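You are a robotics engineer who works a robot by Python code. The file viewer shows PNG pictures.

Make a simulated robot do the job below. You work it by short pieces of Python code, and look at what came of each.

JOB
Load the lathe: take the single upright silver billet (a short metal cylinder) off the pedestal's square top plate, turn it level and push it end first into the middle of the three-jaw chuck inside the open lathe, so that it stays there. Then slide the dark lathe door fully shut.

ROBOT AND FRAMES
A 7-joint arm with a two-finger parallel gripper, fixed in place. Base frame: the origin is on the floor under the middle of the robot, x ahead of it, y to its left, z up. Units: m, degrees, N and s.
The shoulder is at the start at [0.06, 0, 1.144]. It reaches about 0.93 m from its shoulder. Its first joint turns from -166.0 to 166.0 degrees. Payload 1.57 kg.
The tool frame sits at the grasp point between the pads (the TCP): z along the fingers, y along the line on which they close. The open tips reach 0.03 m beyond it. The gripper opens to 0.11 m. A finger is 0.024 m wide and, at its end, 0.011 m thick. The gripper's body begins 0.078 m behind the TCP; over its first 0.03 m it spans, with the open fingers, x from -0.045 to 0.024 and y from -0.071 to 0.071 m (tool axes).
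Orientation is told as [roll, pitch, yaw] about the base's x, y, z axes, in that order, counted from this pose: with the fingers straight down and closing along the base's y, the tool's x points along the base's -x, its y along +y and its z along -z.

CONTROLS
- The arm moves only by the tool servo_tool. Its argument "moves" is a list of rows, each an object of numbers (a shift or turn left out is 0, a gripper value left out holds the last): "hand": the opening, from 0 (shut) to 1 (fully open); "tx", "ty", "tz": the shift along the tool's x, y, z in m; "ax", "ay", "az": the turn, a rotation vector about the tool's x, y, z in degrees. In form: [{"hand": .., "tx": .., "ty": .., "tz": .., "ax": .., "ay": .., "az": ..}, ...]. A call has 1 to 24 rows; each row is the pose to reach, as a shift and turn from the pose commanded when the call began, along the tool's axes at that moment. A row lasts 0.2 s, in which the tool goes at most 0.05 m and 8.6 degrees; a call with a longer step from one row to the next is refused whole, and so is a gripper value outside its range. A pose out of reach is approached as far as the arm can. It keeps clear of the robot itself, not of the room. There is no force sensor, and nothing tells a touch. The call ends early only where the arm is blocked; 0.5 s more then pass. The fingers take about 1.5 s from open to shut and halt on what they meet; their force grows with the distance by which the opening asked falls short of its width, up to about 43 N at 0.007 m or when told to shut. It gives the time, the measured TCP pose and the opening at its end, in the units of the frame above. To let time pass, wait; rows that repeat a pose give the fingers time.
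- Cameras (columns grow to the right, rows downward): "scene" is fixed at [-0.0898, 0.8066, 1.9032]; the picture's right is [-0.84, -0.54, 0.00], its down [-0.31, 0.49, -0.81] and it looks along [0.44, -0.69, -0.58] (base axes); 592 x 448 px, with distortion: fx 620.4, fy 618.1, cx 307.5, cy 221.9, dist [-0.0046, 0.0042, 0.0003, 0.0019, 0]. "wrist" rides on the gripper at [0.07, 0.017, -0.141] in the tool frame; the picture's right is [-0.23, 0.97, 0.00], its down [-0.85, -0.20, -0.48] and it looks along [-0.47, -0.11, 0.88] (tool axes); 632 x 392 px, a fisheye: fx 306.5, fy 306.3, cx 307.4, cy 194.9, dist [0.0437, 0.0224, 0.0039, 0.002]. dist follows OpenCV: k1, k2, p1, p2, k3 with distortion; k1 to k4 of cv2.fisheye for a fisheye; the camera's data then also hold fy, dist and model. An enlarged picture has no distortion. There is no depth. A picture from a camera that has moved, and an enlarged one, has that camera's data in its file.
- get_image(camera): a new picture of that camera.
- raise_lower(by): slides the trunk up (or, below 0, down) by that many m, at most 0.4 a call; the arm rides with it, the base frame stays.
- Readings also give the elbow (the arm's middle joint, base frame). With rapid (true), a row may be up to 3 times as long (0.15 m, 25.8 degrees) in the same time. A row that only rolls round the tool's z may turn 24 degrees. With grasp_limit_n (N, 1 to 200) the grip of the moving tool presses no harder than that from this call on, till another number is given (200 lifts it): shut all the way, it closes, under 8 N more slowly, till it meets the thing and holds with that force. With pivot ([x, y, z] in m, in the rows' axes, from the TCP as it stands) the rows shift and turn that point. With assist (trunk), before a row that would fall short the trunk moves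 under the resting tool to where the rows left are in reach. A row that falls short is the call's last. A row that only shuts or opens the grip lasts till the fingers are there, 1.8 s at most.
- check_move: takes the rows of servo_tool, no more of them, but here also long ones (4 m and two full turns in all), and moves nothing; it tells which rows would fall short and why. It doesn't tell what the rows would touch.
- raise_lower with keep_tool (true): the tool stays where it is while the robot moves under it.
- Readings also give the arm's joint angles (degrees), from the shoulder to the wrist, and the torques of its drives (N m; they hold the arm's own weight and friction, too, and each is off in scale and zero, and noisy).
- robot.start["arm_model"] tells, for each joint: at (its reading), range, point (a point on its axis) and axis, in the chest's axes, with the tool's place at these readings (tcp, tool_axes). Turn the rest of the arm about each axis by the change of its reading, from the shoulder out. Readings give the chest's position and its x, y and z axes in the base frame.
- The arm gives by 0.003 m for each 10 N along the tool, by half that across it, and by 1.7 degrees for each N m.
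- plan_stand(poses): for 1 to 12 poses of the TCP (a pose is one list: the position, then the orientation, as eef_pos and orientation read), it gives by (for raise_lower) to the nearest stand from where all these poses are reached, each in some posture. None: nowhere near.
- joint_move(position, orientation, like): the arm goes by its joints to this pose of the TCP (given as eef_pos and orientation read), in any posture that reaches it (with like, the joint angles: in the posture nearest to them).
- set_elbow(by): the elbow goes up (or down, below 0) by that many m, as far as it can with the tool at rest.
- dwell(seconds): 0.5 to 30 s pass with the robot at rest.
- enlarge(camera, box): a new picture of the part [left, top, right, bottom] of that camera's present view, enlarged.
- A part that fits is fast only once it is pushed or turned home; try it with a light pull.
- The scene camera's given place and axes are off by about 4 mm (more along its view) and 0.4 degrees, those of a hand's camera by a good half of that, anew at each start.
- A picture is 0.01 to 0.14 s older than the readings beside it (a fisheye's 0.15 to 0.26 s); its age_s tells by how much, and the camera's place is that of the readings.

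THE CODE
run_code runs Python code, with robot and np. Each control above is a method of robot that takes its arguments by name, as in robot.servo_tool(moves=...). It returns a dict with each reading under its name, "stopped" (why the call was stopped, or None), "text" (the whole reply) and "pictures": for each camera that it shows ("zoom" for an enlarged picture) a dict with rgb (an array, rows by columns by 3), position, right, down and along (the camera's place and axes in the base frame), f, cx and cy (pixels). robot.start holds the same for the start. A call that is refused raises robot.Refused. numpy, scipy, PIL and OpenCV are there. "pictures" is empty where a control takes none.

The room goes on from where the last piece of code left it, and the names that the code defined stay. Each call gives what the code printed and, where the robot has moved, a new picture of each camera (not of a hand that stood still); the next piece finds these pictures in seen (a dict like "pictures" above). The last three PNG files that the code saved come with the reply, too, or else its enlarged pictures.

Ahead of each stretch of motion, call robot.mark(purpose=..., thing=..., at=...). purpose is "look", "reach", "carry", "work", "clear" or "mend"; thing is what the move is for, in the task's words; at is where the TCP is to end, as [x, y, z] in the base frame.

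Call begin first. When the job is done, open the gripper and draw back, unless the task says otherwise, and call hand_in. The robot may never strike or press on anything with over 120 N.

Request:
begin()

```text
The code runs in /workdir/runs/start0.
clock: 0.0
eef_pos: [0.3748, 0.0642, 1.3929]
orientation: [0.1, -0.1, 0.1]
opening: 0.1098
joint angles: [-11.5, -7.0, -2.2, 76.5, 0.1, 112.6, 11.4]
joint torques: [0.63, -6.5, -5.79, -7.62, 0.05, 0.07, -0.05]
elbow: [0.0503, 0.0007, 1.4601]
trunk travel left (down, up): [-0.551, 0.039]
chest position: [-0.0009, 0.0012, 1.1437]
chest axes: [[1.0, 0.0004, 0.0], [-0.0004, 1.0, -0.0001], [0.0, 0.0001, 1.0]]
at 0 s; pictures: scene, wrist
```

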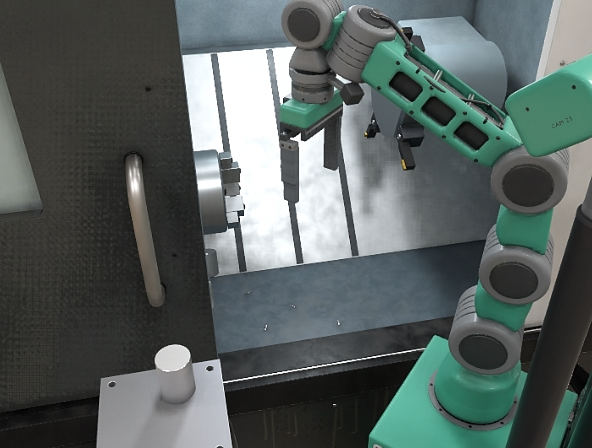

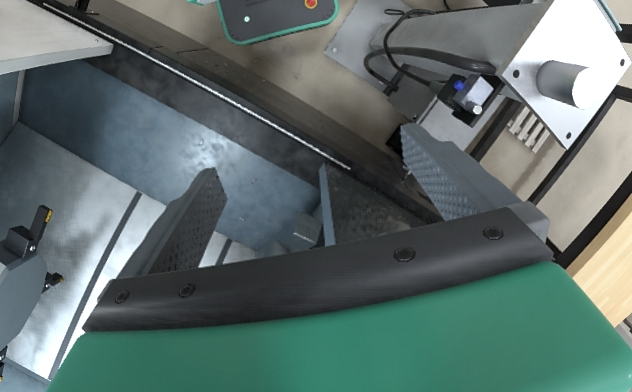

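```python
import json
s=robot.start
for k,v in s.items():
    if k=='pictures':
        for c,p in v.items():
            print(c,{a:(b if a!='rgb' else b.shape) for a,b in p.items()})
    else: print(k,v)
r=robot.enlarge(camera='scene',box=[60,290,280,448])
print({a:(b if a!='rgb' else b.shape) for a,b in r['pictures']['zoom'].items()})
r2=robot.enlarge(camera='scene',box=[160,130,300,290])
r3=robot.enlarge(camera='scene',box=[80,130,240,330])
```

```text
stopped None
text clock: 0.0
eef_pos: [0.3748, 0.0642, 1.3929]
orientation: [0.1, -0.1, 0.1]
opening: 0.1098
joint angles: [-11.5, -7.0, -2.2, 76.5, 0.1, 112.6, 11.4]
joint torques: [0.63, -6.5, -5.79, -7.62, 0.05, 0.07, -0.05]
elbow: [0.0503, 0.0007, 1.4601]
trunk travel left (down, up): [-0.551, 0.039]
chest position: [-0.0009, 0.0012, 1.1437]
chest axes: [[1.0, 0.0004, 0.0], [-0.0004, 1.0, -0.0001], [0.0, 0.0001, 1.0]]
clock 0.0
eef_pos [0.3748, 0.0642, 1.3929]
orientation [0.1, -0.1, 0.1]
opening 0.1098
joint angles [-11.5, -7.0, -2.2, 76.5, 0.1, 112.6, 11.4]
joint torques [0.63, -6.5, -5.79, -7.62, 0.05, 0.07, -0.05]
elbow [0.0503, 0.0007, 1.4601]
trunk travel left (down, up) [-0.551, 0.039]
chest position [-0.0009, 0.0012, 1.1437]
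chest axes [[1.0, 0.0004, 0.0], [-0.0004, 1.0, -0.0001], [0.0, 0.0001, 1.0]]
scene {'position': array([-0.0898,  0.8066,  1.9032]), 'right': array([-0.8424, -0.5388,  0.    ]), 'down': array([-0.3125,  0.4886, -0.8146]), 'along': array([ 0.4389, -0.6862, -0.58  ]), 'f': 620.4, 'cx': 307.5, 'cy': 221.9, 'fy': 618.1, 'dist': array([-0.0046,  0.0042,  0.0003,  0.0019,  0.    ]), 'model': 'radial', 'age_s': 0.024, 'rgb': (448, 592, 3)}
wrist {'position': array([0.3017, 0.081 , 1.5339]), 'right': array([2.252e-01, 9.743e-01, 6.000e-04]), 'down': array([ 0.8549, -0.1979,  0.4796]), 'along': array([ 0.4674, -0.1074, -0.8775]), 'f': 306.5, 'cx': 307.4, 'cy': 194.9, 'fy': 306.3, 'dist': array([0.0437, 0.0224, 0.0039, 0.002 ]), 'model': 'fisheye', 'age_s': 0.207, 'rgb': (392, 632, 3)}
arm_model {'at': [-11.53, -6.97, -2.24, 76.46, 0.09, 112.61, 11.4], 'range': [[-164.0, 164.0], [-84.0, 118.0], [-26.0, 95.0], [2.0, 147.0], [-84.0, 84.0], [-115.0, 115.0], [-172.0, 172.0]], 'point': [[0.06, -0.0001, -0.164], [0.06, -0.0001, 0.0001], [0.0414, -0.0039, 0.1553], [0.0528, -0.0016, 0.3156], [0.3034, 0.0495, 0.4631], [0.3732, 0.0637, 0.493], [0.3734, 0.0637, 0.423]], 'axis': [[0.0, 0.0001, -1.0], [-0.1998, 0.9798, 0.0001], [-0.1998, 0.9798, 0.0001], [-0.1998, 0.9798, 0.0001], [0.3788, 0.0773, -0.9222], [-0.1984, 0.9801, 0.0007], [0.0023, 0.0012, -1.0]], 'slides': [False, False, False, False, False, False, False], 'tcp': [0.3738, 0.0639, 0.25], 'tool_axes': [[-1.0, -0.0007, -0.0023], [-0.0007, 1.0, 0.0012], [0.0023, 0.0012, -1.0]]}
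{'position': array([-0.0898,  0.8066,  1.9032]), 'right': array([-0.8424, -0.5388,  0.    ]), 'down': array([-0.3125,  0.4886, -0.8146]), 'along': array([ 0.4389, -0.6862, -0.58  ]), 'f': 1662.4, 'cx': 665.7, 'cy': -171.2, 'age_s': 0.024, 'rgb': (450, 592, 3)}
at 0 s; pictures: 002_zoom.png, 003_zoom.png, 004_zoom.png
```

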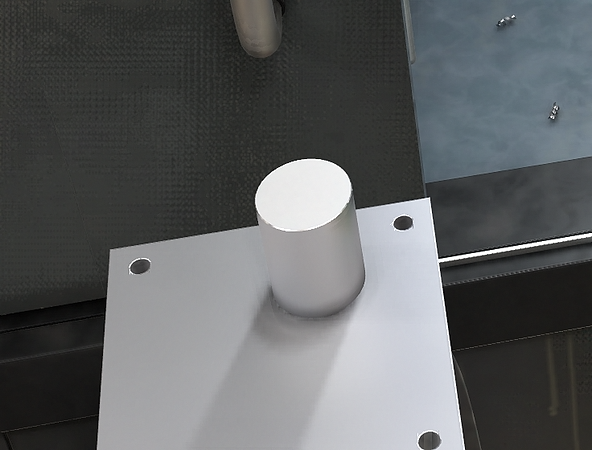

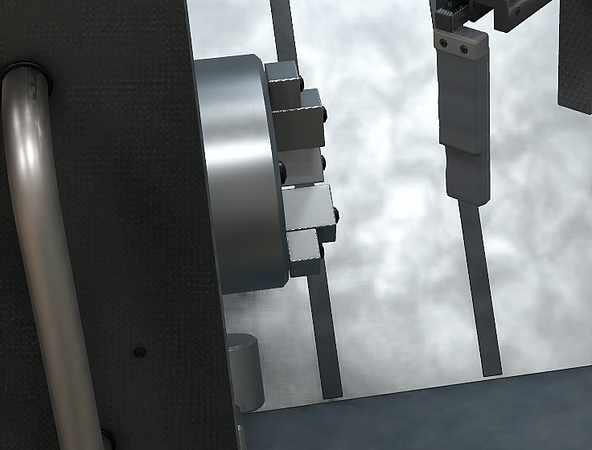

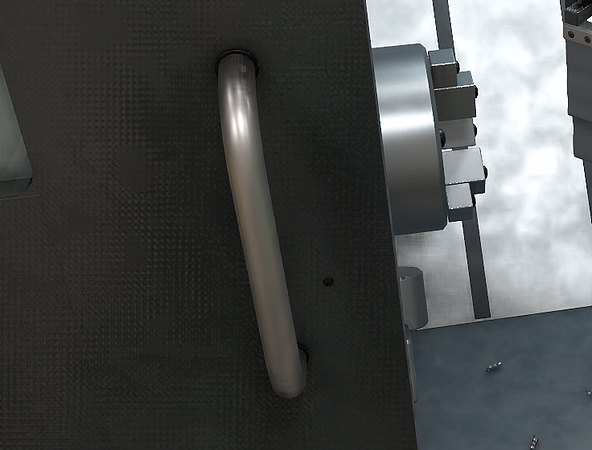

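```python
import cv2, os
from PIL import Image
from scipy.spatial.transform import Rotation as Rot
from scipy.optimize import least_squares
np.set_printoptions(precision=4,suppress=True)
def Rc(p): return np.array([p['right'],p['down'],p['along']],float)
def ray(p,u,v):
    K=np.array([[p['f'],0,p['cx']],[0,p.get('fy',p['f']),p['cy']],[0,0,1.]])
    pt=np.array([[[u,v]]],float)
    m=p.get('model')
    if m=='fisheye': n=cv2.fisheye.undistortPoints(pt,K,np.array(p['dist'],float))[0,0]
    elif m=='radial': n=cv2.undistortPoints(pt,K,np.array(p['dist'],float))[0,0]
    else: n=np.array([(u-p['cx'])/p['f'],(v-p['cy'])/p.get('fy',p['f'])])
    d=Rc(p).T@np.array([n[0],n[1],1.]); return d/np.linalg.norm(d)
def proj(p,X):
    X=np.atleast_2d(np.array(X,float)); c=(X-np.array(p['position']))@Rc(p).T
    fx=p['f'];fy=p.get('fy',fx);m=p.get('model')
    if m=='fisheye':
        r=np.hypot(c[:,0],c[:,1]);th=np.arctan2(r,c[:,2]);k=p['dist']
        td=th*(1+k[0]*th**2+k[1]*th**4+k[2]*th**6+k[3]*th**8)
        x=c[:,0]/np.maximum(r,1e-12)*td;y=c[:,1]/np.maximum(r,1e-12)*td
    else:
        x=c[:,0]/c[:,2];y=c[:,1]/c[:,2]
        if m=='radial':
            k1,k2,p1,p2,k3=p['dist'];r2=x*x+y*y;g=1+k1*r2+k2*r2*r2+k3*r2**3
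            x,y=x*g+2*p1*x*y+p2*(r2+2*x*x),y*g+p1*(r2+2*y*y)+2*p2*x*y
    return np.c_[fx*x+p['cx'],fy*y+p['cy']]
def tri(obs):
    A=np.zeros((3,3));b=np.zeros(3);L=[]
    for p,u,v in obs:
        d=ray(p,u,v);M=np.eye(3)-np.outer(d,d);o=np.array(p['position']);A+=M;b+=M@o;L.append((M,o))
    X=np.linalg.solve(A,b);return X,[float(np.linalg.norm(M@(X-o))) for M,o in L]
def onz(p,u,v,z):
    d=ray(p,u,v);o=np.array(p['position']);return o+d*(z-o[2])/d[2]
def onplane(p,u,v,P,n):
    d=ray(p,u,v);o=np.array(p['position']);return o+d*((np.array(P)-o)@n)/(d@n)
S0=robot.start['pictures']['scene'];W0=robot.start['pictures']['wrist']
Zb=r['pictures']['zoom'];Zc=r2['pictures']['zoom'];Zh=r3['pictures']['zoom']
def Z(cam,box):
    z=robot.enlarge(camera=cam,box=box)['pictures']['zoom'];print({a:(b if a!='rgb' else b.shape) for a,b in z.items()});return z
Wb=Z('wrist',[490,0,632,150])
Wd=Z('wrist',[260,100,460,260])
Wl=Z('wrist',[0,0,260,200])
```

```text
{'position': array([0.3017, 0.081 , 1.5339]), 'right': array([0.2252, 0.9743, 0.0006]), 'down': array([ 0.8549, -0.1979,  0.4796]), 'along': array([ 0.4674, -0.1074, -0.8775]), 'f': 319.1, 'cx': -52.5, 'cy': 684.2, 'age_s': 0.207, 'rgb': (632, 632, 3)}
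{'position': array([0.3017, 0.081 , 1.5339]), 'right': array([0.2252, 0.9743, 0.0006]), 'down': array([ 0.8549, -0.1979,  0.4796]), 'along': array([ 0.4674, -0.1074, -0.8775]), 'f': 888.0, 'cx': 141.8, 'cy': 365.4, 'age_s': 0.207, 'rgb': (632, 632, 3)}
{'position': array([0.3017, 0.081 , 1.5339]), 'right': array([0.2252, 0.9743, 0.0006]), 'down': array([ 0.8549, -0.1979,  0.4796]), 'along': array([ 0.4674, -0.1074, -0.8775]), 'f': 436.1, 'cx': 699.8, 'cy': 532.9, 'age_s': 0.207, 'rgb': (632, 632, 3)}
at 0 s; pictures: 005_zoom.png, 006_zoom.png, 007_zoom.png
```

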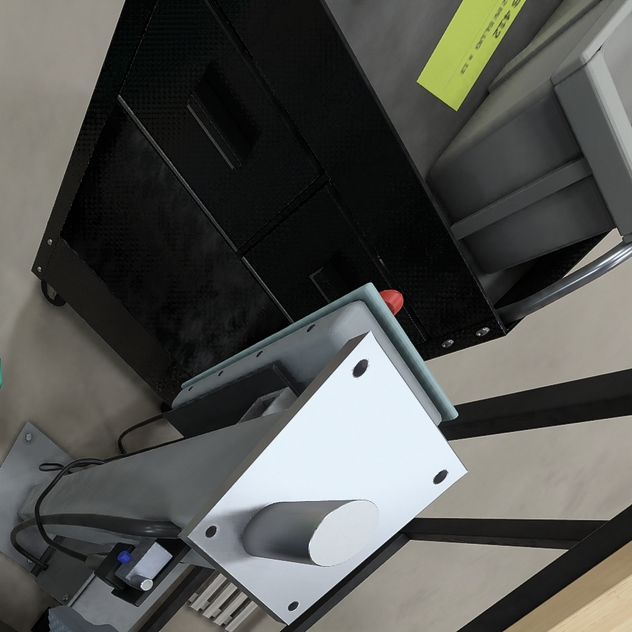

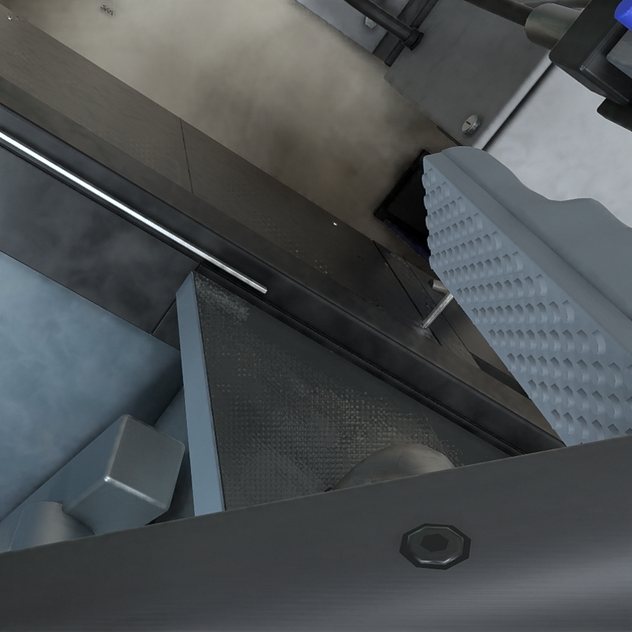

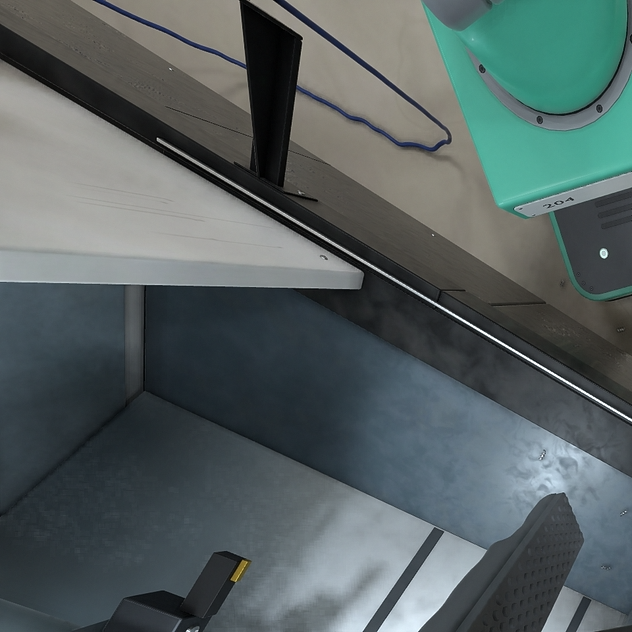

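```python
for n,a,b in [('top',(304,194),(344,532)),('h1',(403,222),(211,531)),('h2',(139.5,266),(293,606)),('h3',(429,440),(361,368)),('c1',(430,198),(187,537)),('c2',(109,249),(288,626))]:
    print(n,tri([(Zb,*a),(Wb,*b)]))
Zb2=Z('scene',[135,335,215,415])
Zc2=Z('scene',[185,140,265,240])
Wb2=Z('wrist',[530,50,600,120])
```

```text
top (array([0.3937, 0.4022, 1.2382]), [0.001230002672290462, 0.0012300026722905687])
h1 (array([0.3833, 0.3441, 1.1671]), [0.0012150816847848987, 0.0012150816847852524])
h2 (array([0.4869, 0.4481, 1.1677]), [0.00042409215653925497, 0.00042409215653919897])
h3 (array([0.2794, 0.4472, 1.1685]), [0.0016232414866486366, 0.0016232414866486039])
c1 (array([0.3833, 0.3209, 1.166 ]), [0.0005428759138834054, 0.0005428759138833636])
c2 (array([0.5112, 0.4488, 1.1676]), [7.10598306037407e-05, 7.105983060361652e-05])
{'position': array([-0.0898,  0.8066,  1.9032]), 'right': array([-0.8424, -0.5388,  0.    ]), 'down': array([-0.3125,  0.4886, -0.8146]), 'along': array([ 0.4389, -0.6862, -0.58  ]), 'f': 3473.8, 'cx': 1039.6, 'cy': -636.4, 'age_s': 0.024, 'rgb': (450, 592, 3)}
{'position': array([-0.0898,  0.8066,  1.9032]), 'right': array([-0.8424, -0.5388,  0.    ]), 'down': array([-0.3125,  0.4886, -0.8146]), 'along': array([ 0.4389, -0.6862, -0.58  ]), 'f': 2780.2, 'cx': 666.1, 'cy': 368.8, 'age_s': 0.024, 'rgb': (450, 592, 3)}
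{'position': array([0.3017, 0.081 , 1.5339]), 'right': array([0.2252, 0.9743, 0.0006]), 'down': array([ 0.8549, -0.1979,  0.4796]), 'along': array([ 0.4674, -0.1074, -0.8775]), 'f': 1239.8, 'cx': -1078.6, 'cy': 921.2, 'age_s': 0.207, 'rgb': (632, 632, 3)}
at 0 s; pictures: 008_zoom.png, 009_zoom.png, 010_zoom.png
```

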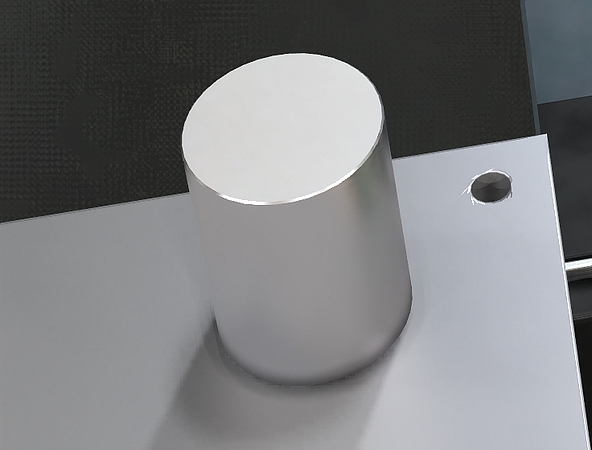

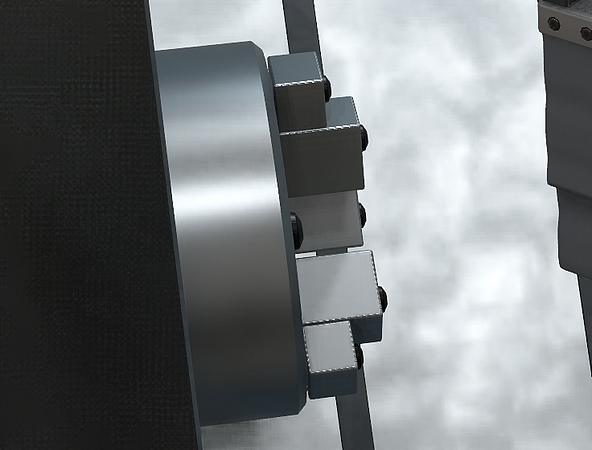

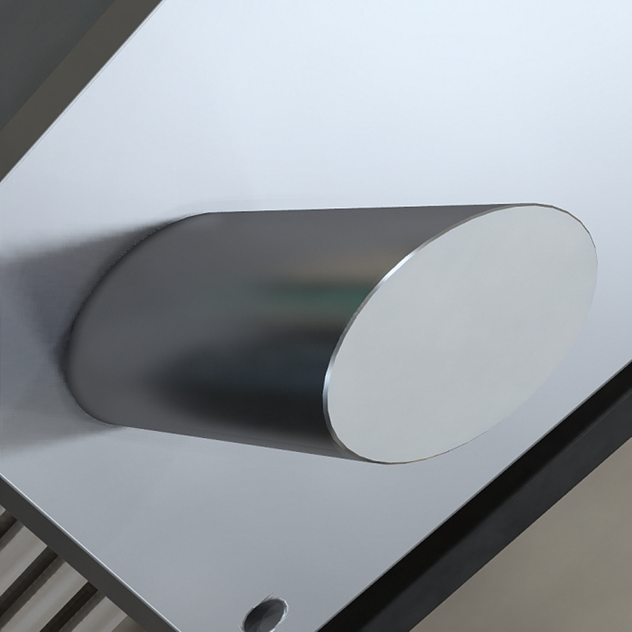

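```python
for pt in [(182,147),(386,108),(283,54),(275,205),(384,120),(200,180),(350,170),(230,72)]:
    X=onz(Zb2,*pt,1.238);print(pt,X,np.linalg.norm(X[:2]-[0.3937,0.4022]))
Zr=Z('scene',[200,270,440,448])
Zo=Z('scene',[400,0,592,200])
Zt=Z('scene',[330,0,520,190])
```

```text
(182, 147) [0.4122 0.4207 1.238 ] 0.02622876101976864
(386, 108) [0.3778 0.3833 1.238 ] 0.02466003005086754
(283, 54) [0.4125 0.3836 1.238 ] 0.02646107451425103
(275, 205) [0.3797 0.4221 1.238 ] 0.02435815217053169
(384, 120) [0.3756 0.3867 1.238 ] 0.02388617628378537
(200, 180) [0.4009 0.4262 1.238 ] 0.025062733810209858
(350, 170) [0.3717 0.4037 1.238 ] 0.02204944344852562
(230, 72) [0.4197 0.3956 1.238 ] 0.026843332970148744
{'position': array([-0.0898,  0.8066,  1.9032]), 'right': array([-0.8424, -0.5388,  0.    ]), 'down': array([-0.3125,  0.4886, -0.8146]), 'along': array([ 0.4389, -0.6862, -0.58  ]), 'f': 1529.4, 'cx': 265.7, 'cy': -114.4, 'age_s': 0.024, 'rgb': (450, 592, 3)}
{'position': array([-0.0898,  0.8066,  1.9032]), 'right': array([-0.8424, -0.5388,  0.    ]), 'down': array([-0.3125,  0.4886, -0.8146]), 'along': array([ 0.4389, -0.6862, -0.58  ]), 'f': 1391.9, 'cx': -107.2, 'cy': 499.7, 'age_s': 0.024, 'rgb': (450, 592, 3)}
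{'position': array([-0.0898,  0.8066,  1.9032]), 'right': array([-0.8424, -0.5388,  0.    ]), 'down': array([-0.3125,  0.4886, -0.8146]), 'along': array([ 0.4389, -0.6862, -0.58  ]), 'f': 1464.2, 'cx': 19.1, 'cy': 525.9, 'age_s': 0.024, 'rgb': (450, 592, 3)}
at 0 s; pictures: 011_zoom.png, 012_zoom.png, 013_zoom.png
```

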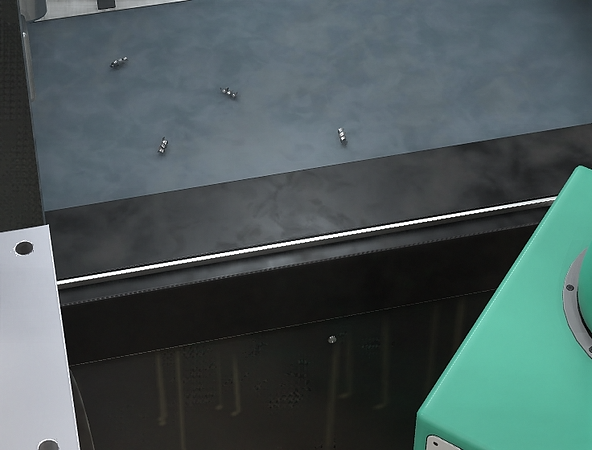

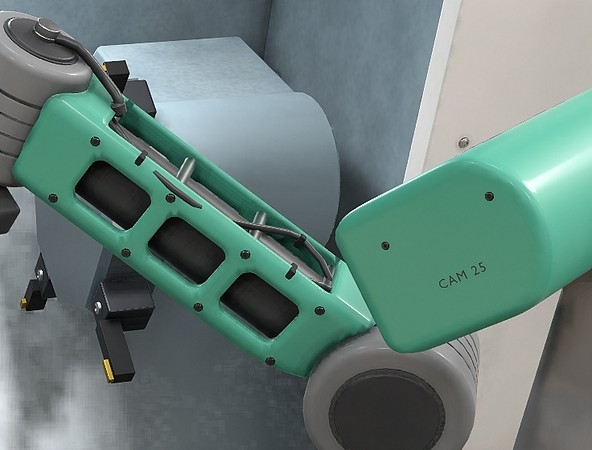

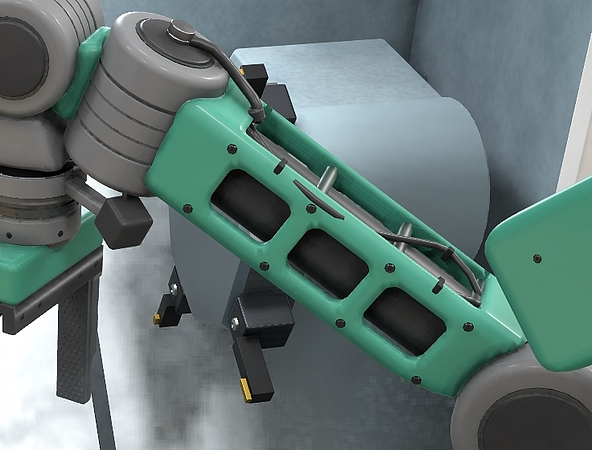

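```python
def line2(p1,a1,b1,p2,a2,b2):
    n1=np.cross(ray(p1,*a1),ray(p1,*b1));n2=np.cross(ray(p2,*a2),ray(p2,*b2))
    n1/=np.linalg.norm(n1);n2/=np.linalg.norm(n2)
    d=np.cross(n1,n2);s=np.linalg.norm(d);d/=s
    A=onplane(p1,*a1,p2['position'],n2);B=onplane(p1,*b1,p2['position'],n2)
    C=onplane(p2,*a2,p1['position'],n1);D=onplane(p2,*b2,p1['position'],n1)
    return d,s,A,B,C,D
print('rail',line2(Zr,(58,284),(556,199),Wl,(158,141),(630,420)))
print('rail',line2(Zr,(58,284),(556,199),Wd,(0,136),(266,291)))
print('sill in',line2(Zr,(46,211),(592,124),Wl,(297,290),(630,482)))
print('door edge',line2(Zc2,(143,0),(197,450),Wd,(194,272),(224,510)))
print('door edge in',line2(Zc2,(148,0),(202,450),Wd,(177,297),(194,516)))
print('right edge',line2(Zo,(450,0),(412,175),Wl,(363,272),(0,251)))
print('tool',tri([(Zt,246,390),(Wl,240,571)]))
for c,p in [('rail s',[onz(Zr,58,284,0.8),onz(Zr,556,199,0.8)]),('rail w',[onz(Wl,158,141,0.8),onz(Wd,266,291,0.8)])]:
    d=p[1]-p[0];print(c,np.degrees(np.arctan2(d[1],d[0])))
```

```text
rail (array([-0.7026, -0.7116, -0.0065]), np.float64(0.40564153931627733), array([0.6365, 0.059 , 0.684 ]), array([ 0.2621, -0.3202,  0.6805]), array([-0.0782, -0.6648,  0.6774]), array([ 0.4802, -0.0993,  0.6825]))
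rail (array([-0.6952, -0.7186, -0.0183]), np.float64(0.4054855917436115), array([0.6352, 0.0603, 0.6862]), array([ 0.2633, -0.324 ,  0.6764]), array([ 0.4808, -0.0992,  0.6821]), array([0.6957, 0.1229, 0.6878]))
sill in (array([-0.7274, -0.6856,  0.0285]), np.float64(0.3386327988501092), array([ 0.7326, -0.0349,  0.6476]), array([ 0.2787, -0.4628,  0.6654]), array([ 0.1383, -0.595 ,  0.6709]), array([ 0.6149, -0.1459,  0.6522]))
door edge (array([-0.0004,  0.0035, -1.    ]), np.float64(0.653272194302962), array([0.6518, 0.0525, 1.3554]), array([0.6517, 0.0533, 1.1204]), array([0.6515, 0.0548, 0.7032]), array([0.6517, 0.0534, 1.0881]))
door edge in (array([-0.0022,  0.0038, -1.    ]), np.float64(0.6122537808223075), array([0.6702, 0.0307, 1.3404]), array([0.6697, 0.0317, 1.0992]), array([0.6689, 0.0331, 0.716 ]), array([0.6696, 0.0318, 1.0657]))
right edge (array([0.008 , 0.0081, 0.9999]), np.float64(0.4583630456984589), array([ 0.1559, -0.4311,  1.5728]), array([ 0.1547, -0.4324,  1.4206]), array([ 0.1491, -0.438 ,  0.7184]), array([ 0.1524, -0.4347,  1.1367]))
tool (array([ 0.4771, -0.5711,  1.0554]), [0.004702800907191595, 0.0047028009071915094])
rail s -134.95095822539687
rail w 45.34889207975855
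at 0 s; pictures: none, as the robot has not moved
```

```python
ang=np.radians(45.1)
U=np.array([np.cos(ang),np.sin(ang),0]);N=np.array([np.sin(ang),-np.cos(ang),0]);UP=np.array([0,0,1.])
def L(X): X=np.array(X);return np.array([X@U,X@N,X[2]])
def B(u,n,z): return u*U+n*N+z*UP
print('cam',L(S0['position']),'door',L([0.6517,0.0533,1]),L([0.6696,0.0318,1]),'right',L([0.153,-0.434,1]),'billet',L([0.394,0.402,1.238]))
for n in [0.55,0.6,0.65,0.7,0.75,0.8]:
    a=onplane(Zc2,262,42,B(0,n,0),N);b=onplane(Zc2,305,412,B(0,n,0),N);c=onplane(Zc2,285,228,B(0,n,0),N)
    d=np.linalg.norm(c-S0['position']);th=np.arccos(ray(Zc2,250,41)@ray(Zc2,298,414))
    print(n,L(c),'dia',2*d*np.sin(th/2), L(onplane(Zc2,360,220,B(0,n,0),N)))
nd=L([0.6517,0.0533,1])[1]
for pt in [(238,63),(296,354)]: print('mount',L(onplane(Zh,*pt,B(0,nd,0),N)))
Zh2=Z('scene',[105,140,185,220]);Zh3=Z('scene',[115,240,195,320])
Wh=Z('wrist',[340,190,440,250])
```

```text
cam [ 0.508  -0.633   1.9032] door [0.4978 0.424  1.    ] [0.4952 0.4519 1.    ] right [-0.1994  0.4147  1.    ] billet [ 0.5629 -0.0047  1.238 ]
0.55 [0.4403 0.55   1.1566] dia 0.1865176473269122 [0.4028 0.55   1.1561]
0.6 [0.4375 0.6    1.125 ] dia 0.19440112904198056 [0.3984 0.6    1.1246]
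0.65 [0.4346 0.65   1.0935] dia 0.20228461075704895 [0.3939 0.65   1.093 ]
0.7 [0.4318 0.7    1.0619] dia 0.21016809247211732 [0.3895 0.7    1.0614]
0.75 [0.4289 0.75   1.0303] dia 0.21805157418718565 [0.3851 0.75   1.0298]
0.8 [0.4261 0.8    0.9988] dia 0.22593505590225402 [0.3806 0.8    0.9983]
mount [0.6052 0.424  1.3304]
mount [0.6016 0.424  1.0082]
{'position': array([-0.0898,  0.8066,  1.9032]), 'right': array([-0.8424, -0.5388,  0.    ]), 'down': array([-0.3125,  0.4886, -0.8146]), 'along': array([ 0.4389, -0.6862, -0.58  ]), 'f': 3473.8, 'cx': 1208.0, 'cy': 461.3, 'age_s': 0.024, 'rgb': (450, 592, 3)}
{'position': array([-0.0898,  0.8066,  1.9032]), 'right': array([-0.8424, -0.5388,  0.    ]), 'down': array([-0.3125,  0.4886, -0.8146]), 'along': array([ 0.4389, -0.6862, -0.58  ]), 'f': 3477.5, 'cx': 1152.4, 'cy': -102.2, 'age_s': 0.024, 'rgb': (450, 592, 3)}
{'position': array([0.3017, 0.081 , 1.5339]), 'right': array([0.2252, 0.9743, 0.0006]), 'down': array([ 0.8549, -0.1979,  0.4796]), 'along': array([ 0.4674, -0.1074, -0.8775]), 'f': 1781.6, 'cx': -190.4, 'cy': 159.8, 'age_s': 0.207, 'rgb': (632, 632, 3)}
at 0 s; pictures: 014_zoom.png, 015_zoom.png, 016_zoom.png
```

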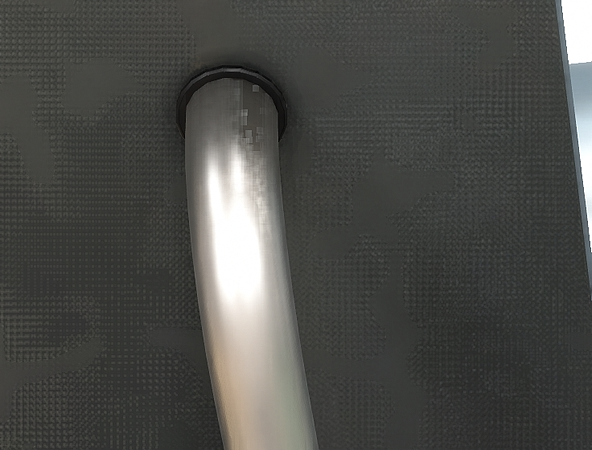

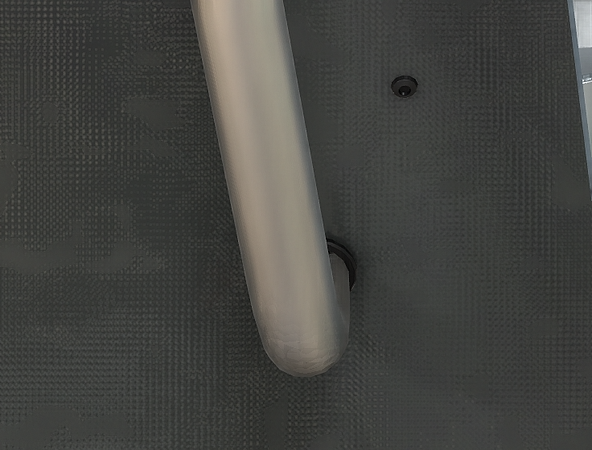

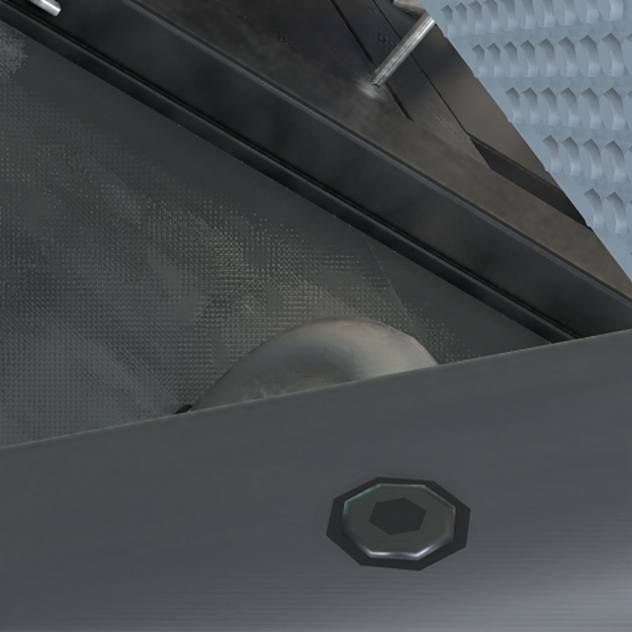

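```python
AM=robot.start['arm_model']
q0=np.array(AM['at']);PT=np.array(AM['point']);AX=np.array(AM['axis']);RG=np.array(AM['range'])
AX=AX/np.linalg.norm(AX,axis=1)[:,None]
T0=np.array(AM['tcp']);R0=np.array(AM['tool_axes']).T
def fk(q,cz=1.1437,full=False):
    R=np.eye(3);t=np.zeros(3);pts=[]
    for i in range(7):
        pts.append(R@PT[i]+t)
        Ri=Rot.from_rotvec(AX[i]*np.radians(q[i]-q0[i])).as_matrix()
        t=R@(PT[i]-Ri@PT[i])+t;R=R@Ri
    c=np.array([0,0,cz])
    if full: return R@T0+t+c,R@R0,np.array(pts)+c
    return R@T0+t+c,R@R0
RD=np.diag([-1.,1,-1])
def o2R(o): return Rot.from_euler('xyz',o,degrees=True).as_matrix()@RD
def R2o(R): return Rot.from_matrix(R@RD).as_euler('xyz',degrees=True)
def ik(p,R,qs,cz=1.1437,w=1e-4):
    qs=np.clip(np.array(qs,float),RG[:,0]+.01,RG[:,1]-.01)
    def f(q):
        a,b=fk(q,cz);return np.r_[(a-p),0.3*Rot.from_matrix(b@R.T).as_rotvec(),w*np.radians(q-qs)]
    s=least_squares(f,qs,bounds=(RG[:,0],RG[:,1]));return s.x,np.linalg.norm(s.fun[:6])
def Rzx(z,x):
    z=np.array(z,float);z/=np.linalg.norm(z);x=np.array(x,float);x=x-z*(x@z);x/=np.linalg.norm(x);return np.c_[x,np.cross(z,x),z]
def grip(d,h,th,up=True):
    t=np.radians(th);z=np.cos(t)*h+np.sin(t)*d;x=np.sin(t)*h-np.cos(t)*d
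    return Rzx(z,x if up else -x)
seeds=[q0,[-45,20,20,40,0,90,90],[-45,20,20,40,0,90,-90],[30,40,20,40,-40,0,90],[30,40,20,40,40,0,-90]]
def best(p,R,cz=1.1437):
    o=[ik(p,R,s,cz) for s in seeds];o.sort(key=lambda a:round(a[1],4));return o[0]
for th in [90,75,60,45]:
  for up in [True,False]:
    for nn,zz in [(0.63,1.105),(0.72,1.05)]:
        q,e=best(B(0.36,nn,zz),grip(U,N,th,up));print('ins',th,up,nn,q.round(0),round(e,4))
    for az in ([45,135,-45,-135,90,0]):
        h=np.array([np.cos(np.radians(az)),np.sin(np.radians(az)),0])
        q,e=best(np.array([0.394,0.402,1.24]),grip(-UP,h,th,up));print('   pick',az,q.round(0),round(e,4))
```

```text
ins 90 True 0.63 [  44.   55.   50.    2.  -84.   -0. -106.] 0.0286
ins 90 True 0.72 [  45.   98.  -13.   20.  -83.   -1. -105.] 0.0491
   pick 45 [ -50.   29.  -13.   70.   -3.   94. -172.] 0.0011
   pick 135 [-50.  24.  -2.  64.  -0.  94.  95.] 0.0
   pick -45 [-50.  25.  -4.  65.  -0.  94. -85.] 0.0
   pick -135 [-50.  24.  -2.  64.  -0.  94.   5.] 0.0
   pick 90 [-50.  25.  -4.  65.  -0.  94. 140.] 0.0
   pick 0 [ -50.   25.   -5.   65.   -0.   94. -130.] 0.0
ins 90 False 0.63 [ 44.  55.  50.   2. -84.  -0.  74.] 0.0286
ins 90 False 0.72 [ 45.  98. -13.  20. -83.  -1.  75.] 0.0491
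   pick 45 [-50.  24.  -2.  64.  -0.  94.   5.] 0.0
   pick 135 [-50.  25.  -4.  65.  -0.  94. -85.] 0.0
   pick -45 [-50.  24.  -2.  64.  -0.  94.  95.] 0.0
   pick -135 [ -50.   29.  -13.   70.   -3.   94. -172.] 0.0011
   pick 90 [-50.  24.  -2.  64.  -0.  94. -40.] 0.0
   pick 0 [-50.  24.  -1.  63.  -0.  94.  50.] 0.0
ins 75 True 0.63 [  44.   39.   38.   51.  -77.  -10. -127.] 0.0
ins 75 True 0.72 [  44.   82.    6.   24.  -75.   -6. -111.] 0.0
   pick 45 [-61.   9.  43.  24.  84.  86. 111.] 0.0
   pick 135 [-51.  32.   1.  48.  64. 107.  33.] 0.0
   pick -45 [-50.  34.  -3.  49. -56. 108. -30.] 0.0
   pick -135 [-50.  45. -13.  48.   3. 115.   2.] 0.0045
   pick 90 [-55.  16.  32.  28.  84.  99.  62.] 0.0
   pick 0 [-47.  22.  22.  35. -84. 101. -50.] 0.0
ins 75 False 0.63 [ 44.  46.  19.  66. -78. -10.  49.] 0.0
ins 75 False 0.72 [ 44.  85.  -3.  33. -76.  -6.  67.] 0.0
   pick 45 [-52.   7.   7.  78.   7.  74.   0.] 0.0
   pick 135 [ -50.   19.   32.   27.   53.  109. -136.] 0.0
   pick -45 [-51.  23.  25.  30. -49. 110. 143.] 0.0
   pick -135 [ -51.   45.  -13.   48.   -2.  115. -172.] 0.0134
   pick 90 [-38.  21.  -3.  71. -58.  76.   6.] 0.0
   pick 0 [-48.   9.  49.  17. -64. 102. 110.] 0.0
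ins 60 True 0.63 [  40.   21.   50.   65.  -64.  -24. -129.] 0.0
ins 60 True 0.72 [  41.   49.   37.   41.  -62.  -20. -122.] 0.0
   pick 45 [-55. -37.  91.  23.  18.  73. 172.] 0.0
   pick 135 [-48.  41. -13.  55.  81. 115.  14.] 0.029
   pick -45 [-53.  42. -13.  55. -72. 115. -12.] 0.036
   pick -135 [-50.  43. -13.  57.   5. 115.   0.] 0.061
   pick 90 [ -31.   -8.   51.   43.  -66.   62. -172.] 0.0
   pick 0 [-72.   4.  41.  39.  81.  61. 169.] 0.0
ins 60 False 0.63 [ 40.  27.  36.  75. -65. -25.  48.] 0.0
ins 60 False 0.72 [ 41.  56.  20.  56. -63. -21.  54.] 0.0
   pick 45 [-53.  -4.   6.  95.   7.  54.   2.] 0.0
   pick 135 [ -48.   41.  -13.   55.   81.  115. -166.] 0.029
   pick -45 [-53.  42. -13.  55. -72. 115. 168.] 0.036
   pick -135 [ -50.   43.  -13.   57.   -2.  115. -172.] 0.0638
   pick 90 [-32.   9.   0.  86. -51.  57.  -9.] 0.0
   pick 0 [-71.  16.   1.  77.  65.  59.   6.] 0.0
ins 45 True 0.63 [  33.    9.   52.   78.  -44.  -39. -122.] 0.0
ins 45 True 0.72 [  35.   33.   48.   53.  -44.  -35. -118.] 0.0
   pick 45 [-59. -56.  95.  43.  21.  53. 172.] 0.0158
   pick 135 [-25.  32. -13.  83. -84.  47. 153.] 0.064
   pick -45 [ -75.   33.  -13.   83.   84.   49. -145.] 0.0942
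   pick -135 [-50.  42. -13.  65.   6. 115.  -1.] 0.1184
   pick 90 [-25.  -7.  24.  83. -56.  40. 167.] 0.0
   pick 0 [-78.  -8.  68.  24.  84.  46. 172.] 0.0
ins 45 False 0.63 [ 33.  14.  42.  85. -46. -41.  56.] 0.0
ins 45 False 0.72 [ 35.  39.  32.  65. -46. -37.  58.] 0.0
   pick 45 [-55. -19.  17. 103.   8.  34.   2.] 0.0
   pick 135 [-25.  32. -13.  83. -84.  47. -27.] 0.064
   pick -45 [-75.  33. -13.  83.  84.  49.  35.] 0.0942
   pick -135 [-50.  42. -13.  65.  12. 115. 172.] 0.1201
   pick 90 [-26.  -4.  17.  88. -55.  39. -13.] 0.0
   pick 0 [-78.   7.  12.  82.  68.  42.  14.] 0.0
at 0 s; pictures: none, as the robot has not moved
```

```python
def cyl_pts(c,d,r,n=180):
    d=np.array(d,float);d/=np.linalg.norm(d);a=np.cross(d,[0.3,0.5,0.81]);a/=np.linalg.norm(a);b=np.cross(d,a)
    t=np.linspace(0,2*np.pi,n,endpoint=False);return np.array(c)+r*(np.outer(np.cos(t),a)+np.outer(np.sin(t),b))
def dist_poly(P,pts):
    P=np.asarray(P);A=P;Bq=np.roll(P,-1,0);out=[]
    for q in np.array(pts,float):
        v=Bq-A;t=np.clip(((q-A)*v).sum(1)/np.maximum((v*v).sum(1),1e-12),0,1);e=A+v*t[:,None]-q;dd=np.hypot(*e.T);i=dd.argmin()
        out.append(dd[i]*np.sign(v[i,0]*e[i,1]-v[i,1]*e[i,0]))
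    return np.array(out)
topS=[(182,147),(386,108),(300,53),(270,205),(200,186),(350,175),(230,72),(360,70)]
botS=[(300,386),(240,367),(370,362),(411,305),(220,338)]
topW=[(323,400),(390,464),(597,260),(525,204),(420,250),(520,402),(350,322)]
botW=[(66,368),(100,420),(100,282),(160,231),(200,214)]
def f(x):
    cx,cy,zt,zb,r,ox,oy=x
    o=np.array([ox,oy,0])
    return np.r_[dist_poly(proj(Zb2,cyl_pts([cx+ox,cy+oy,zt],UP,r)),topS),dist_poly(proj(Zb2,cyl_pts([cx+ox,cy+oy,zb],UP,r)),botS),
      dist_poly(proj(Wb2,cyl_pts([cx,cy,zt],UP,r)),topW),dist_poly(proj(Wb2,cyl_pts([cx,cy,zb],UP,r)),botW),ox*300,oy*300]
s=least_squares(f,[0.394,0.402,1.238,1.167,0.025,0,0]);print(s.x,s.x[2]-s.x[3],s.fun.round(1))
# chuck model
def jawpt(x,k,r,side,h):
    u0,n0,z0,ph=x[:4];a=np.radians(ph+120*k);er=-np.cos(a)*N+np.sin(a)*UP;et=np.sin(a)*N+np.cos(a)*UP
    return B(u0-h,n0,z0)+r*er+side*et
for n0 in [0.6,0.65,0.7]:
    def g(y):
        u0,z0,ph,ri,rm,ro,w,h1,h2=y;x=[u0,n0,z0,ph]
        ob=[(1,ro,w,h2,(317,52)),(1,ro,-w,h2,(323,79)),(1,ro,-w,0,(274,86)),(1,rm,w,h1,(354,96)),(1,rm,-w,h1,(360,125)),(1,rm,-w,0,(278,132)),(1,ri,-w,h1,(363,189)),
            (0,ri,w,h1,(373,251)),(0,rm,w,h1,(382,314)),(0,rm,w,0,(302,323)),(0,ro,w,h2,(356,367)),(0,ro,w,0,(308,373)),(0,ro,-w,h2,(356,394)),(0,rm,-w,h1,(381,340)),(2,ri,w,h1,(362,245))]
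        return np.concatenate([proj(Zc2,jawpt(x,k,r,sd,h))[0]-p for k,r,sd,h,p in ob])
    s=least_squares(g,[0.435,1.09,-30,0.025,0.06,0.09,0.015,0.043,0.025]);print(n0,s.x,np.abs(s.fun).max())
```

```text
[0.3938 0.3986 1.2404 1.1714 0.0252 0.     0.005 ] 0.06896544475551858 [ 1.5 -2.3  0.5 -0.2 -1.7  0.7  0.8 -0.  -0.2 -0.2  2.1  1.1 -0.4 -0.1
  0.  -1.2 -0.9  2.3  2.3  0.4 -1.8 -0.6 -0.1  1.  -0.5  0.   1.5]
0.6 [  0.4373   1.1256 -29.4066   0.0273   0.0643   0.0921   0.015    0.0411
   0.0243] 1.9601758070274968
0.65 [  0.4345   1.094  -29.4066   0.0284   0.0669   0.0958   0.0156   0.0427
   0.0253] 1.9601757992994635
0.7 [  0.4316   1.0625 -29.4066   0.0295   0.0695   0.0996   0.0163   0.0444
   0.0262] 1.9601757990141095
at 0 s; pictures: none, as the robot has not moved
```

```python
from scipy.spatial.transform import Slerp, RotationSpline
from scipy.interpolate import CubicSpline, PchipInterpolator
cmd={'p':np.array(robot.start['eef_pos'],float),'R':o2R(robot.start['orientation'])}
last=dict(robot.start)
def mkrows(poses,hands=None):
    rows=[]
    for i,(p,R) in enumerate(poses):
        t=cmd['R'].T@(p-cmd['p']);a=np.degrees(Rot.from_matrix(cmd['R'].T@R).as_rotvec())
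        row=dict(tx=float(t[0]),ty=float(t[1]),tz=float(t[2]),ax=float(a[0]),ay=float(a[1]),az=float(a[2]))
        if hands is not None and hands[i] is not None: row['hand']=float(hands[i])
        rows.append(row)
    return rows
def path(wps,vp=0.04,vr=7.0,ease=True,n=None):
    P=np.array([cmd['p']]+[w[0] for w in wps]);Rs=Rot.from_matrix([cmd['R']]+[w[1] for w in wps])
    seg=[max(np.linalg.norm(P[i+1]-P[i])/vp,np.degrees((Rs[i].inv()*Rs[i+1]).magnitude())/vr,1e-3) for i in range(len(wps))]
    t=np.r_[0,np.cumsum(seg)];s=np.linspace(0,t[-1],400)
    if len(wps)>1: PP=CubicSpline(t,P,bc_type='natural')(s);RR=RotationSpline(t,Rs)(s)
    else: PP=P[0]+np.outer(s/t[-1],P[1]-P[0]);RR=Slerp(t,Rs)(np.clip(s,0,t[-1]))
    c=np.r_[0,np.cumsum(np.maximum(np.linalg.norm(np.diff(PP,axis=0),axis=1)/vp,np.degrees((RR[:-1].inv()*RR[1:]).magnitude())/vr))]
    if n is None: n=int(np.ceil(c[-1]+(1.0 if ease and c[-1]>1.5 else 0)))
    w=np.ones(n)
    if ease and n>=3: w[0]=w[-1]=0.5
    k=np.cumsum(w)/w.sum()*c[-1];si=np.interp(k,c,s)
    Pi=np.c_[[np.interp(si,s,PP[:,j]) for j in range(3)]].T;Ri=Slerp(s,RR)(np.clip(si,0,s[-1])).as_matrix()
    return [(Pi[i],Ri[i]) for i in range(n)]
def go(poses,hands=None,**kw):
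    global last
    r=robot.servo_tool(moves=mkrows(poses,hands),**kw);last=r
    cmd['p'],cmd['R']=poses[-1][0].copy(),poses[-1][1].copy()
    print(r['text'])
    e=np.array(r['eef_pos'])-cmd['p'];er=np.degrees(Rot.from_matrix(o2R(r['orientation'])@cmd['R'].T).as_rotvec())
    print('stopped',r['stopped'],'L',L(r['eef_pos']),'errL',L(e),'rot errL',L(er));return r
def chk(poses): print(robot.check_move(moves=mkrows(poses))['text'])
TH=60
Rg=grip(-UP,U,TH,False)
def grasp_tcp(top,depth=0.023,off=0.005):
    # finger's leading corner at `depth` under the top, billet axis crossing the tip edge `off` from that corner
    corner=np.array(top)-UP*depth+U*(-off*np.sin(np.radians(TH)))
    return corner-0.012*Rg[:,0]-0.03*Rg[:,2]
top=np.array([0.394,0.400,1.239])
pg=grasp_tcp(top);print(pg,L(pg),Rg,R2o(Rg))
pre=pg-0.065*Rg[:,2]
ps=path([(pre,Rg)]);print(len(ps),pre);chk(ps)
```

```text
[0.3877 0.3937 1.248 ] [ 0.5525 -0.0033  1.248 ] [[-0.6113 -0.7083  0.3529]
 [-0.6134  0.7059  0.3542]
 [-0.5     0.     -0.866 ]] [  0.  -30.   45.1]
9 [0.3648 0.3706 1.3043]
every row is in reach
at 0 s; pictures: scene, wrist
```

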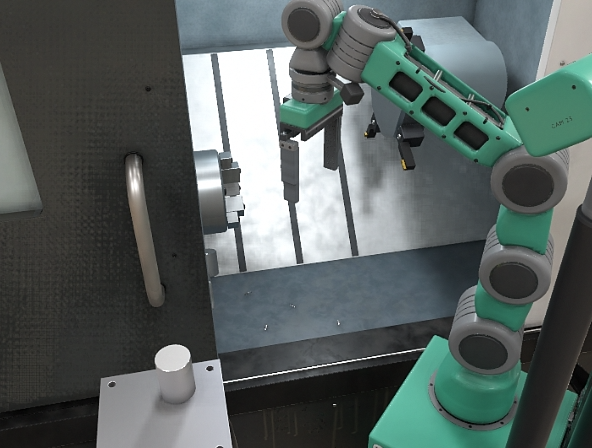

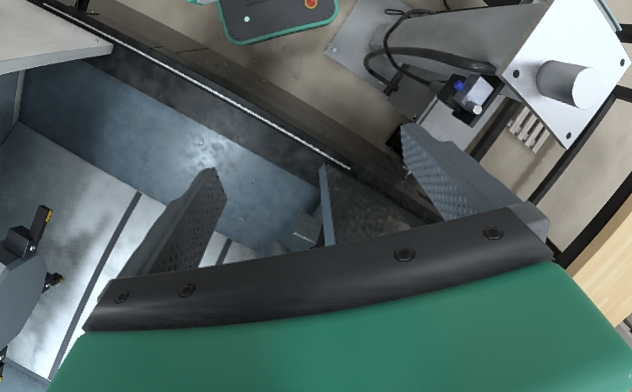

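```python
robot.mark(purpose='reach',thing='silver billet',at=pg.tolist())
r=go(ps)
```

```text
clock: 2.7
eef_pos: [0.3645, 0.3695, 1.3053]
orientation: [0.3, -29.6, 44.9]
opening: 0.1098
joint angles: [-41.6, -27.8, 80.7, 8.9, -56.2, 87.5, 53.3]
joint torques: [0.74, -9.4, -9.74, -7.18, 0.4, -0.33, -0.01]
elbow: [0.1144, 0.0505, 1.3255]
joints allow a turn about the tool's z of: [0.0, 0.0]
trunk travel left (down, up): [-0.551, 0.039]
chest position: [0.0006, -0.0007, 1.1213]
chest axes: [[1.0, 0.0, -0.0001], [0.0, 1.0, -0.0001], [0.0001, 0.0001, 1.0]]
stopped None L [ 0.519  -0.0026  1.3053] errL [-0.001   0.0006  0.001 ] rot errL [ 0.261  -0.3995 -0.0509]
at 3 s; pictures: scene, wrist
```

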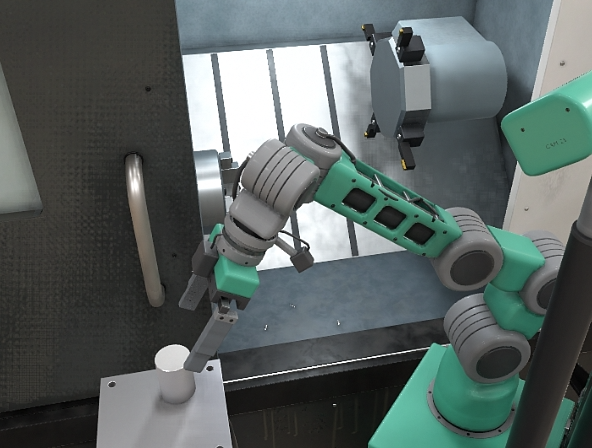

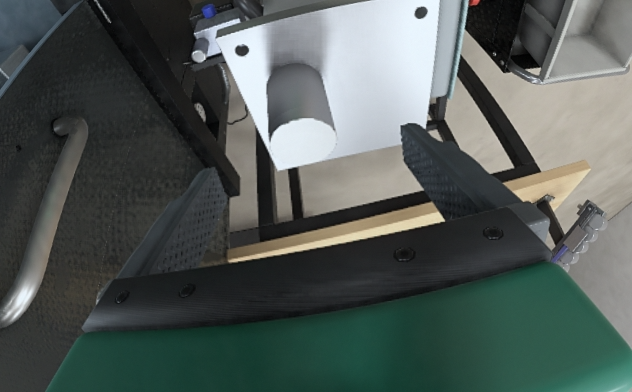

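```python
W1=seen['wrist'];S1=seen['scene']
print({a:b for a,b in W1.items() if a!='rgb'})
Wb3=Z('wrist',[230,35,370,175])
Zb3=Z('scene',[140,260,280,410])
Wh3=Z('wrist',[0,90,130,340])
```

```text
{'position': array([0.2616, 0.2859, 1.3919]), 'right': array([-0.55  ,  0.8267,  0.1181]), 'down': array([0.5029, 0.215 , 0.8372]), 'along': array([ 0.6667,  0.5199, -0.534 ]), 'f': 306.5, 'cx': 307.4, 'cy': 194.9, 'fy': 306.3, 'dist': array([0.0437, 0.0224, 0.0039, 0.002 ]), 'model': 'fisheye', 'age_s': 0.174}
{'position': array([0.2616, 0.2859, 1.3919]), 'right': array([-0.55  ,  0.8267,  0.1181]), 'down': array([0.5029, 0.215 , 0.8372]), 'along': array([ 0.6667,  0.5199, -0.534 ]), 'f': 1234.4, 'cx': 349.7, 'cy': 712.3, 'age_s': 0.174, 'rgb': (632, 632, 3)}
{'position': array([-0.0898,  0.8066,  1.9032]), 'right': array([-0.8424, -0.5388,  0.    ]), 'down': array([-0.3125,  0.4886, -0.8146]), 'along': array([ 0.4389, -0.6862, -0.58  ]), 'f': 1853.0, 'cx': 587.8, 'cy': -114.4, 'age_s': 0.025, 'rgb': (450, 592, 3)}
{'position': array([0.2616, 0.2859, 1.3919]), 'right': array([-0.55  ,  0.8267,  0.1181]), 'down': array([0.5029, 0.215 , 0.8372]), 'along': array([ 0.6667,  0.5199, -0.534 ]), 'f': 526.1, 'cx': 879.1, 'cy': 259.1, 'age_s': 0.174, 'rgb': (632, 632, 3)}
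at 3 s; pictures: 021_zoom.png, 022_zoom.png, 023_zoom.png
```

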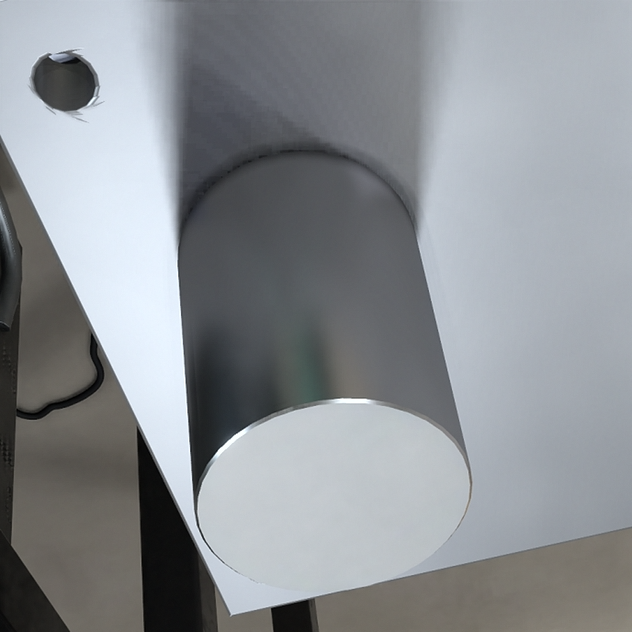

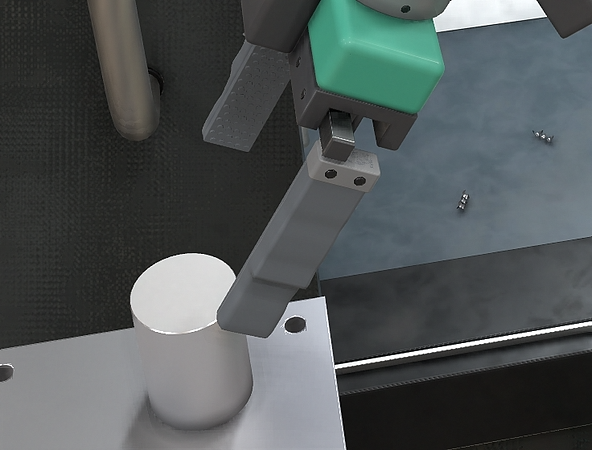

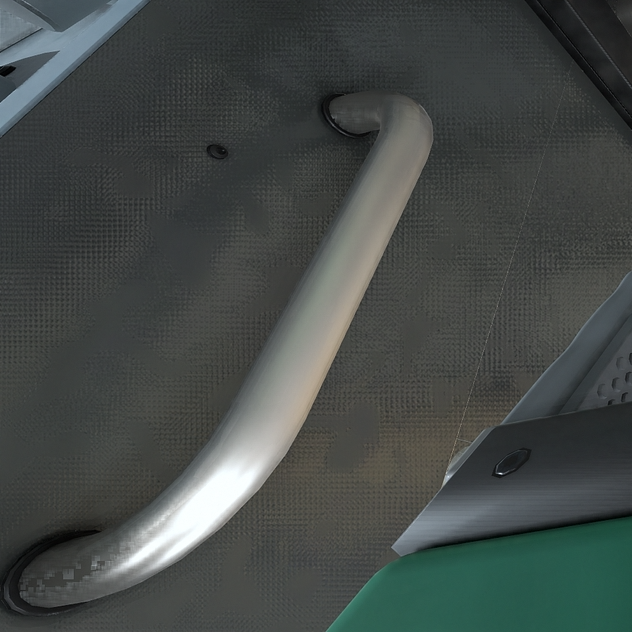

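```python
topW3=[(196,510),(472,490),(345,398),(240,430),(440,427),(290,405),(215,557),(440,551),(250,581),(400,577)]
botW3=[(300,151),(200,199),(250,162),(360,166),(400,202),(180,250)]
def f(x):
    cx,cy,zt,zb,r,ox,oy,oz=x
    return np.r_[dist_poly(proj(Zb2,cyl_pts([cx+ox,cy+oy,zt+oz],UP,r)),topS),dist_poly(proj(Zb2,cyl_pts([cx+ox,cy+oy,zb+oz],UP,r)),botS),
      .3*dist_poly(proj(Wb2,cyl_pts([cx,cy,zt],UP,r)),topW),.3*dist_poly(proj(Wb2,cyl_pts([cx,cy,zb],UP,r)),botW),
      dist_poly(proj(Wb3,cyl_pts([cx,cy,zt],UP,r)),topW3),dist_poly(proj(Wb3,cyl_pts([cx,cy,zb],UP,r)),botW3),ox*300,oy*300,oz*300]
s=least_squares(f,[0.394,0.402,1.238,1.167,0.025,0,0,0]);print(s.x,s.x[2]-s.x[3],s.fun.round(1))
pm=np.array(last['eef_pos']);Rm=o2R(last['orientation'])
for sy in (1,-1):
  for sx in (1,-1):
    print(sy,sx,proj(Zb3,pm+Rm@[sx*0.012,sy*0.055,0.03]),proj(Zb3,pm+Rm@[sx*0.012,sy*0.066,0.03]),proj(W1,pm+Rm@[sx*0.012,sy*0.055,0.03]))
print('mount low',L(tri([(Wh3,352,113),(Zh,296,354)])[0]),'mount top',L(tri([(Wh3,55,572),(Zh,238,63)])[0]),'screw',tri([(Wh3,217,151),(Zh3,404,86)]),L(tri([(Wh3,217,151),(Zh3,404,86)])[0]))
o=line2(Zh,(247,190),(283,350),Wh3,(272,410),(398,160));print(o[0],[L(a) for a in o[2:]])
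Wf=Z('wrist',[170,100,470,260])
```

```text
[ 0.3904  0.3895  1.2445  1.1776  0.0248 -0.0034  0.0198  0.0049] 0.06683684841518467 [ 1.1 -2.4 -0.7  0.7 -1.2  1.6 -0.4 -0.9 -2.3 -1.6  0.2  0.4 -0.9  6.
 -2.1 -6.6  1.   5.8 -4.7  6.3  3.4 -0.2  4.1  3.5  1.9  2.   1.9 -2.7
 -3.2  0.9 -4.6  0.6  0.4  0.3 -0.2 -1.4 -0.5 -1.1  1.4  3.4  2.1 -1.
  5.9  1.5]
1 1 [[272.3214 313.1215]] [[274.3223 331.8874]] [[397.7455 129.5846]]
1 -1 [[221.5543 302.4594]] [[223.0248 321.3543]] [[401.7774 166.1008]]
-1 1 [[254.4405 145.4271]] [[252.8409 130.4246]] [[220.1194 168.4761]]
-1 -1 [[208.4316 133.8464]] [[207.2592 118.7823]] [[232.7613 201.2715]]
mount low [0.6013 0.4209 1.0123] mount top [0.6021 0.4274 1.3326] screw (array([0.7045, 0.0889, 1.0862]), [0.004561602657208425, 0.004561602657208379]) [0.5603 0.4363 1.0862]
[ 0.0609 -0.0164  0.998 ] [array([0.6114, 0.3649, 1.2428]), array([0.6061, 0.3556, 1.0729]), array([0.6121, 0.3661, 1.264 ]), array([0.6063, 0.356 , 1.0805])]
{'position': array([0.2616, 0.2859, 1.3919]), 'right': array([-0.55  ,  0.8267,  0.1181]), 'down': array([0.5029, 0.215 , 0.8372]), 'along': array([ 0.6667,  0.5199, -0.534 ]), 'f': 583.1, 'cx': 285.3, 'cy': 348.7, 'age_s': 0.174, 'rgb': (632, 632, 3)}
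at 3 s; pictures: 024_zoom.png
```

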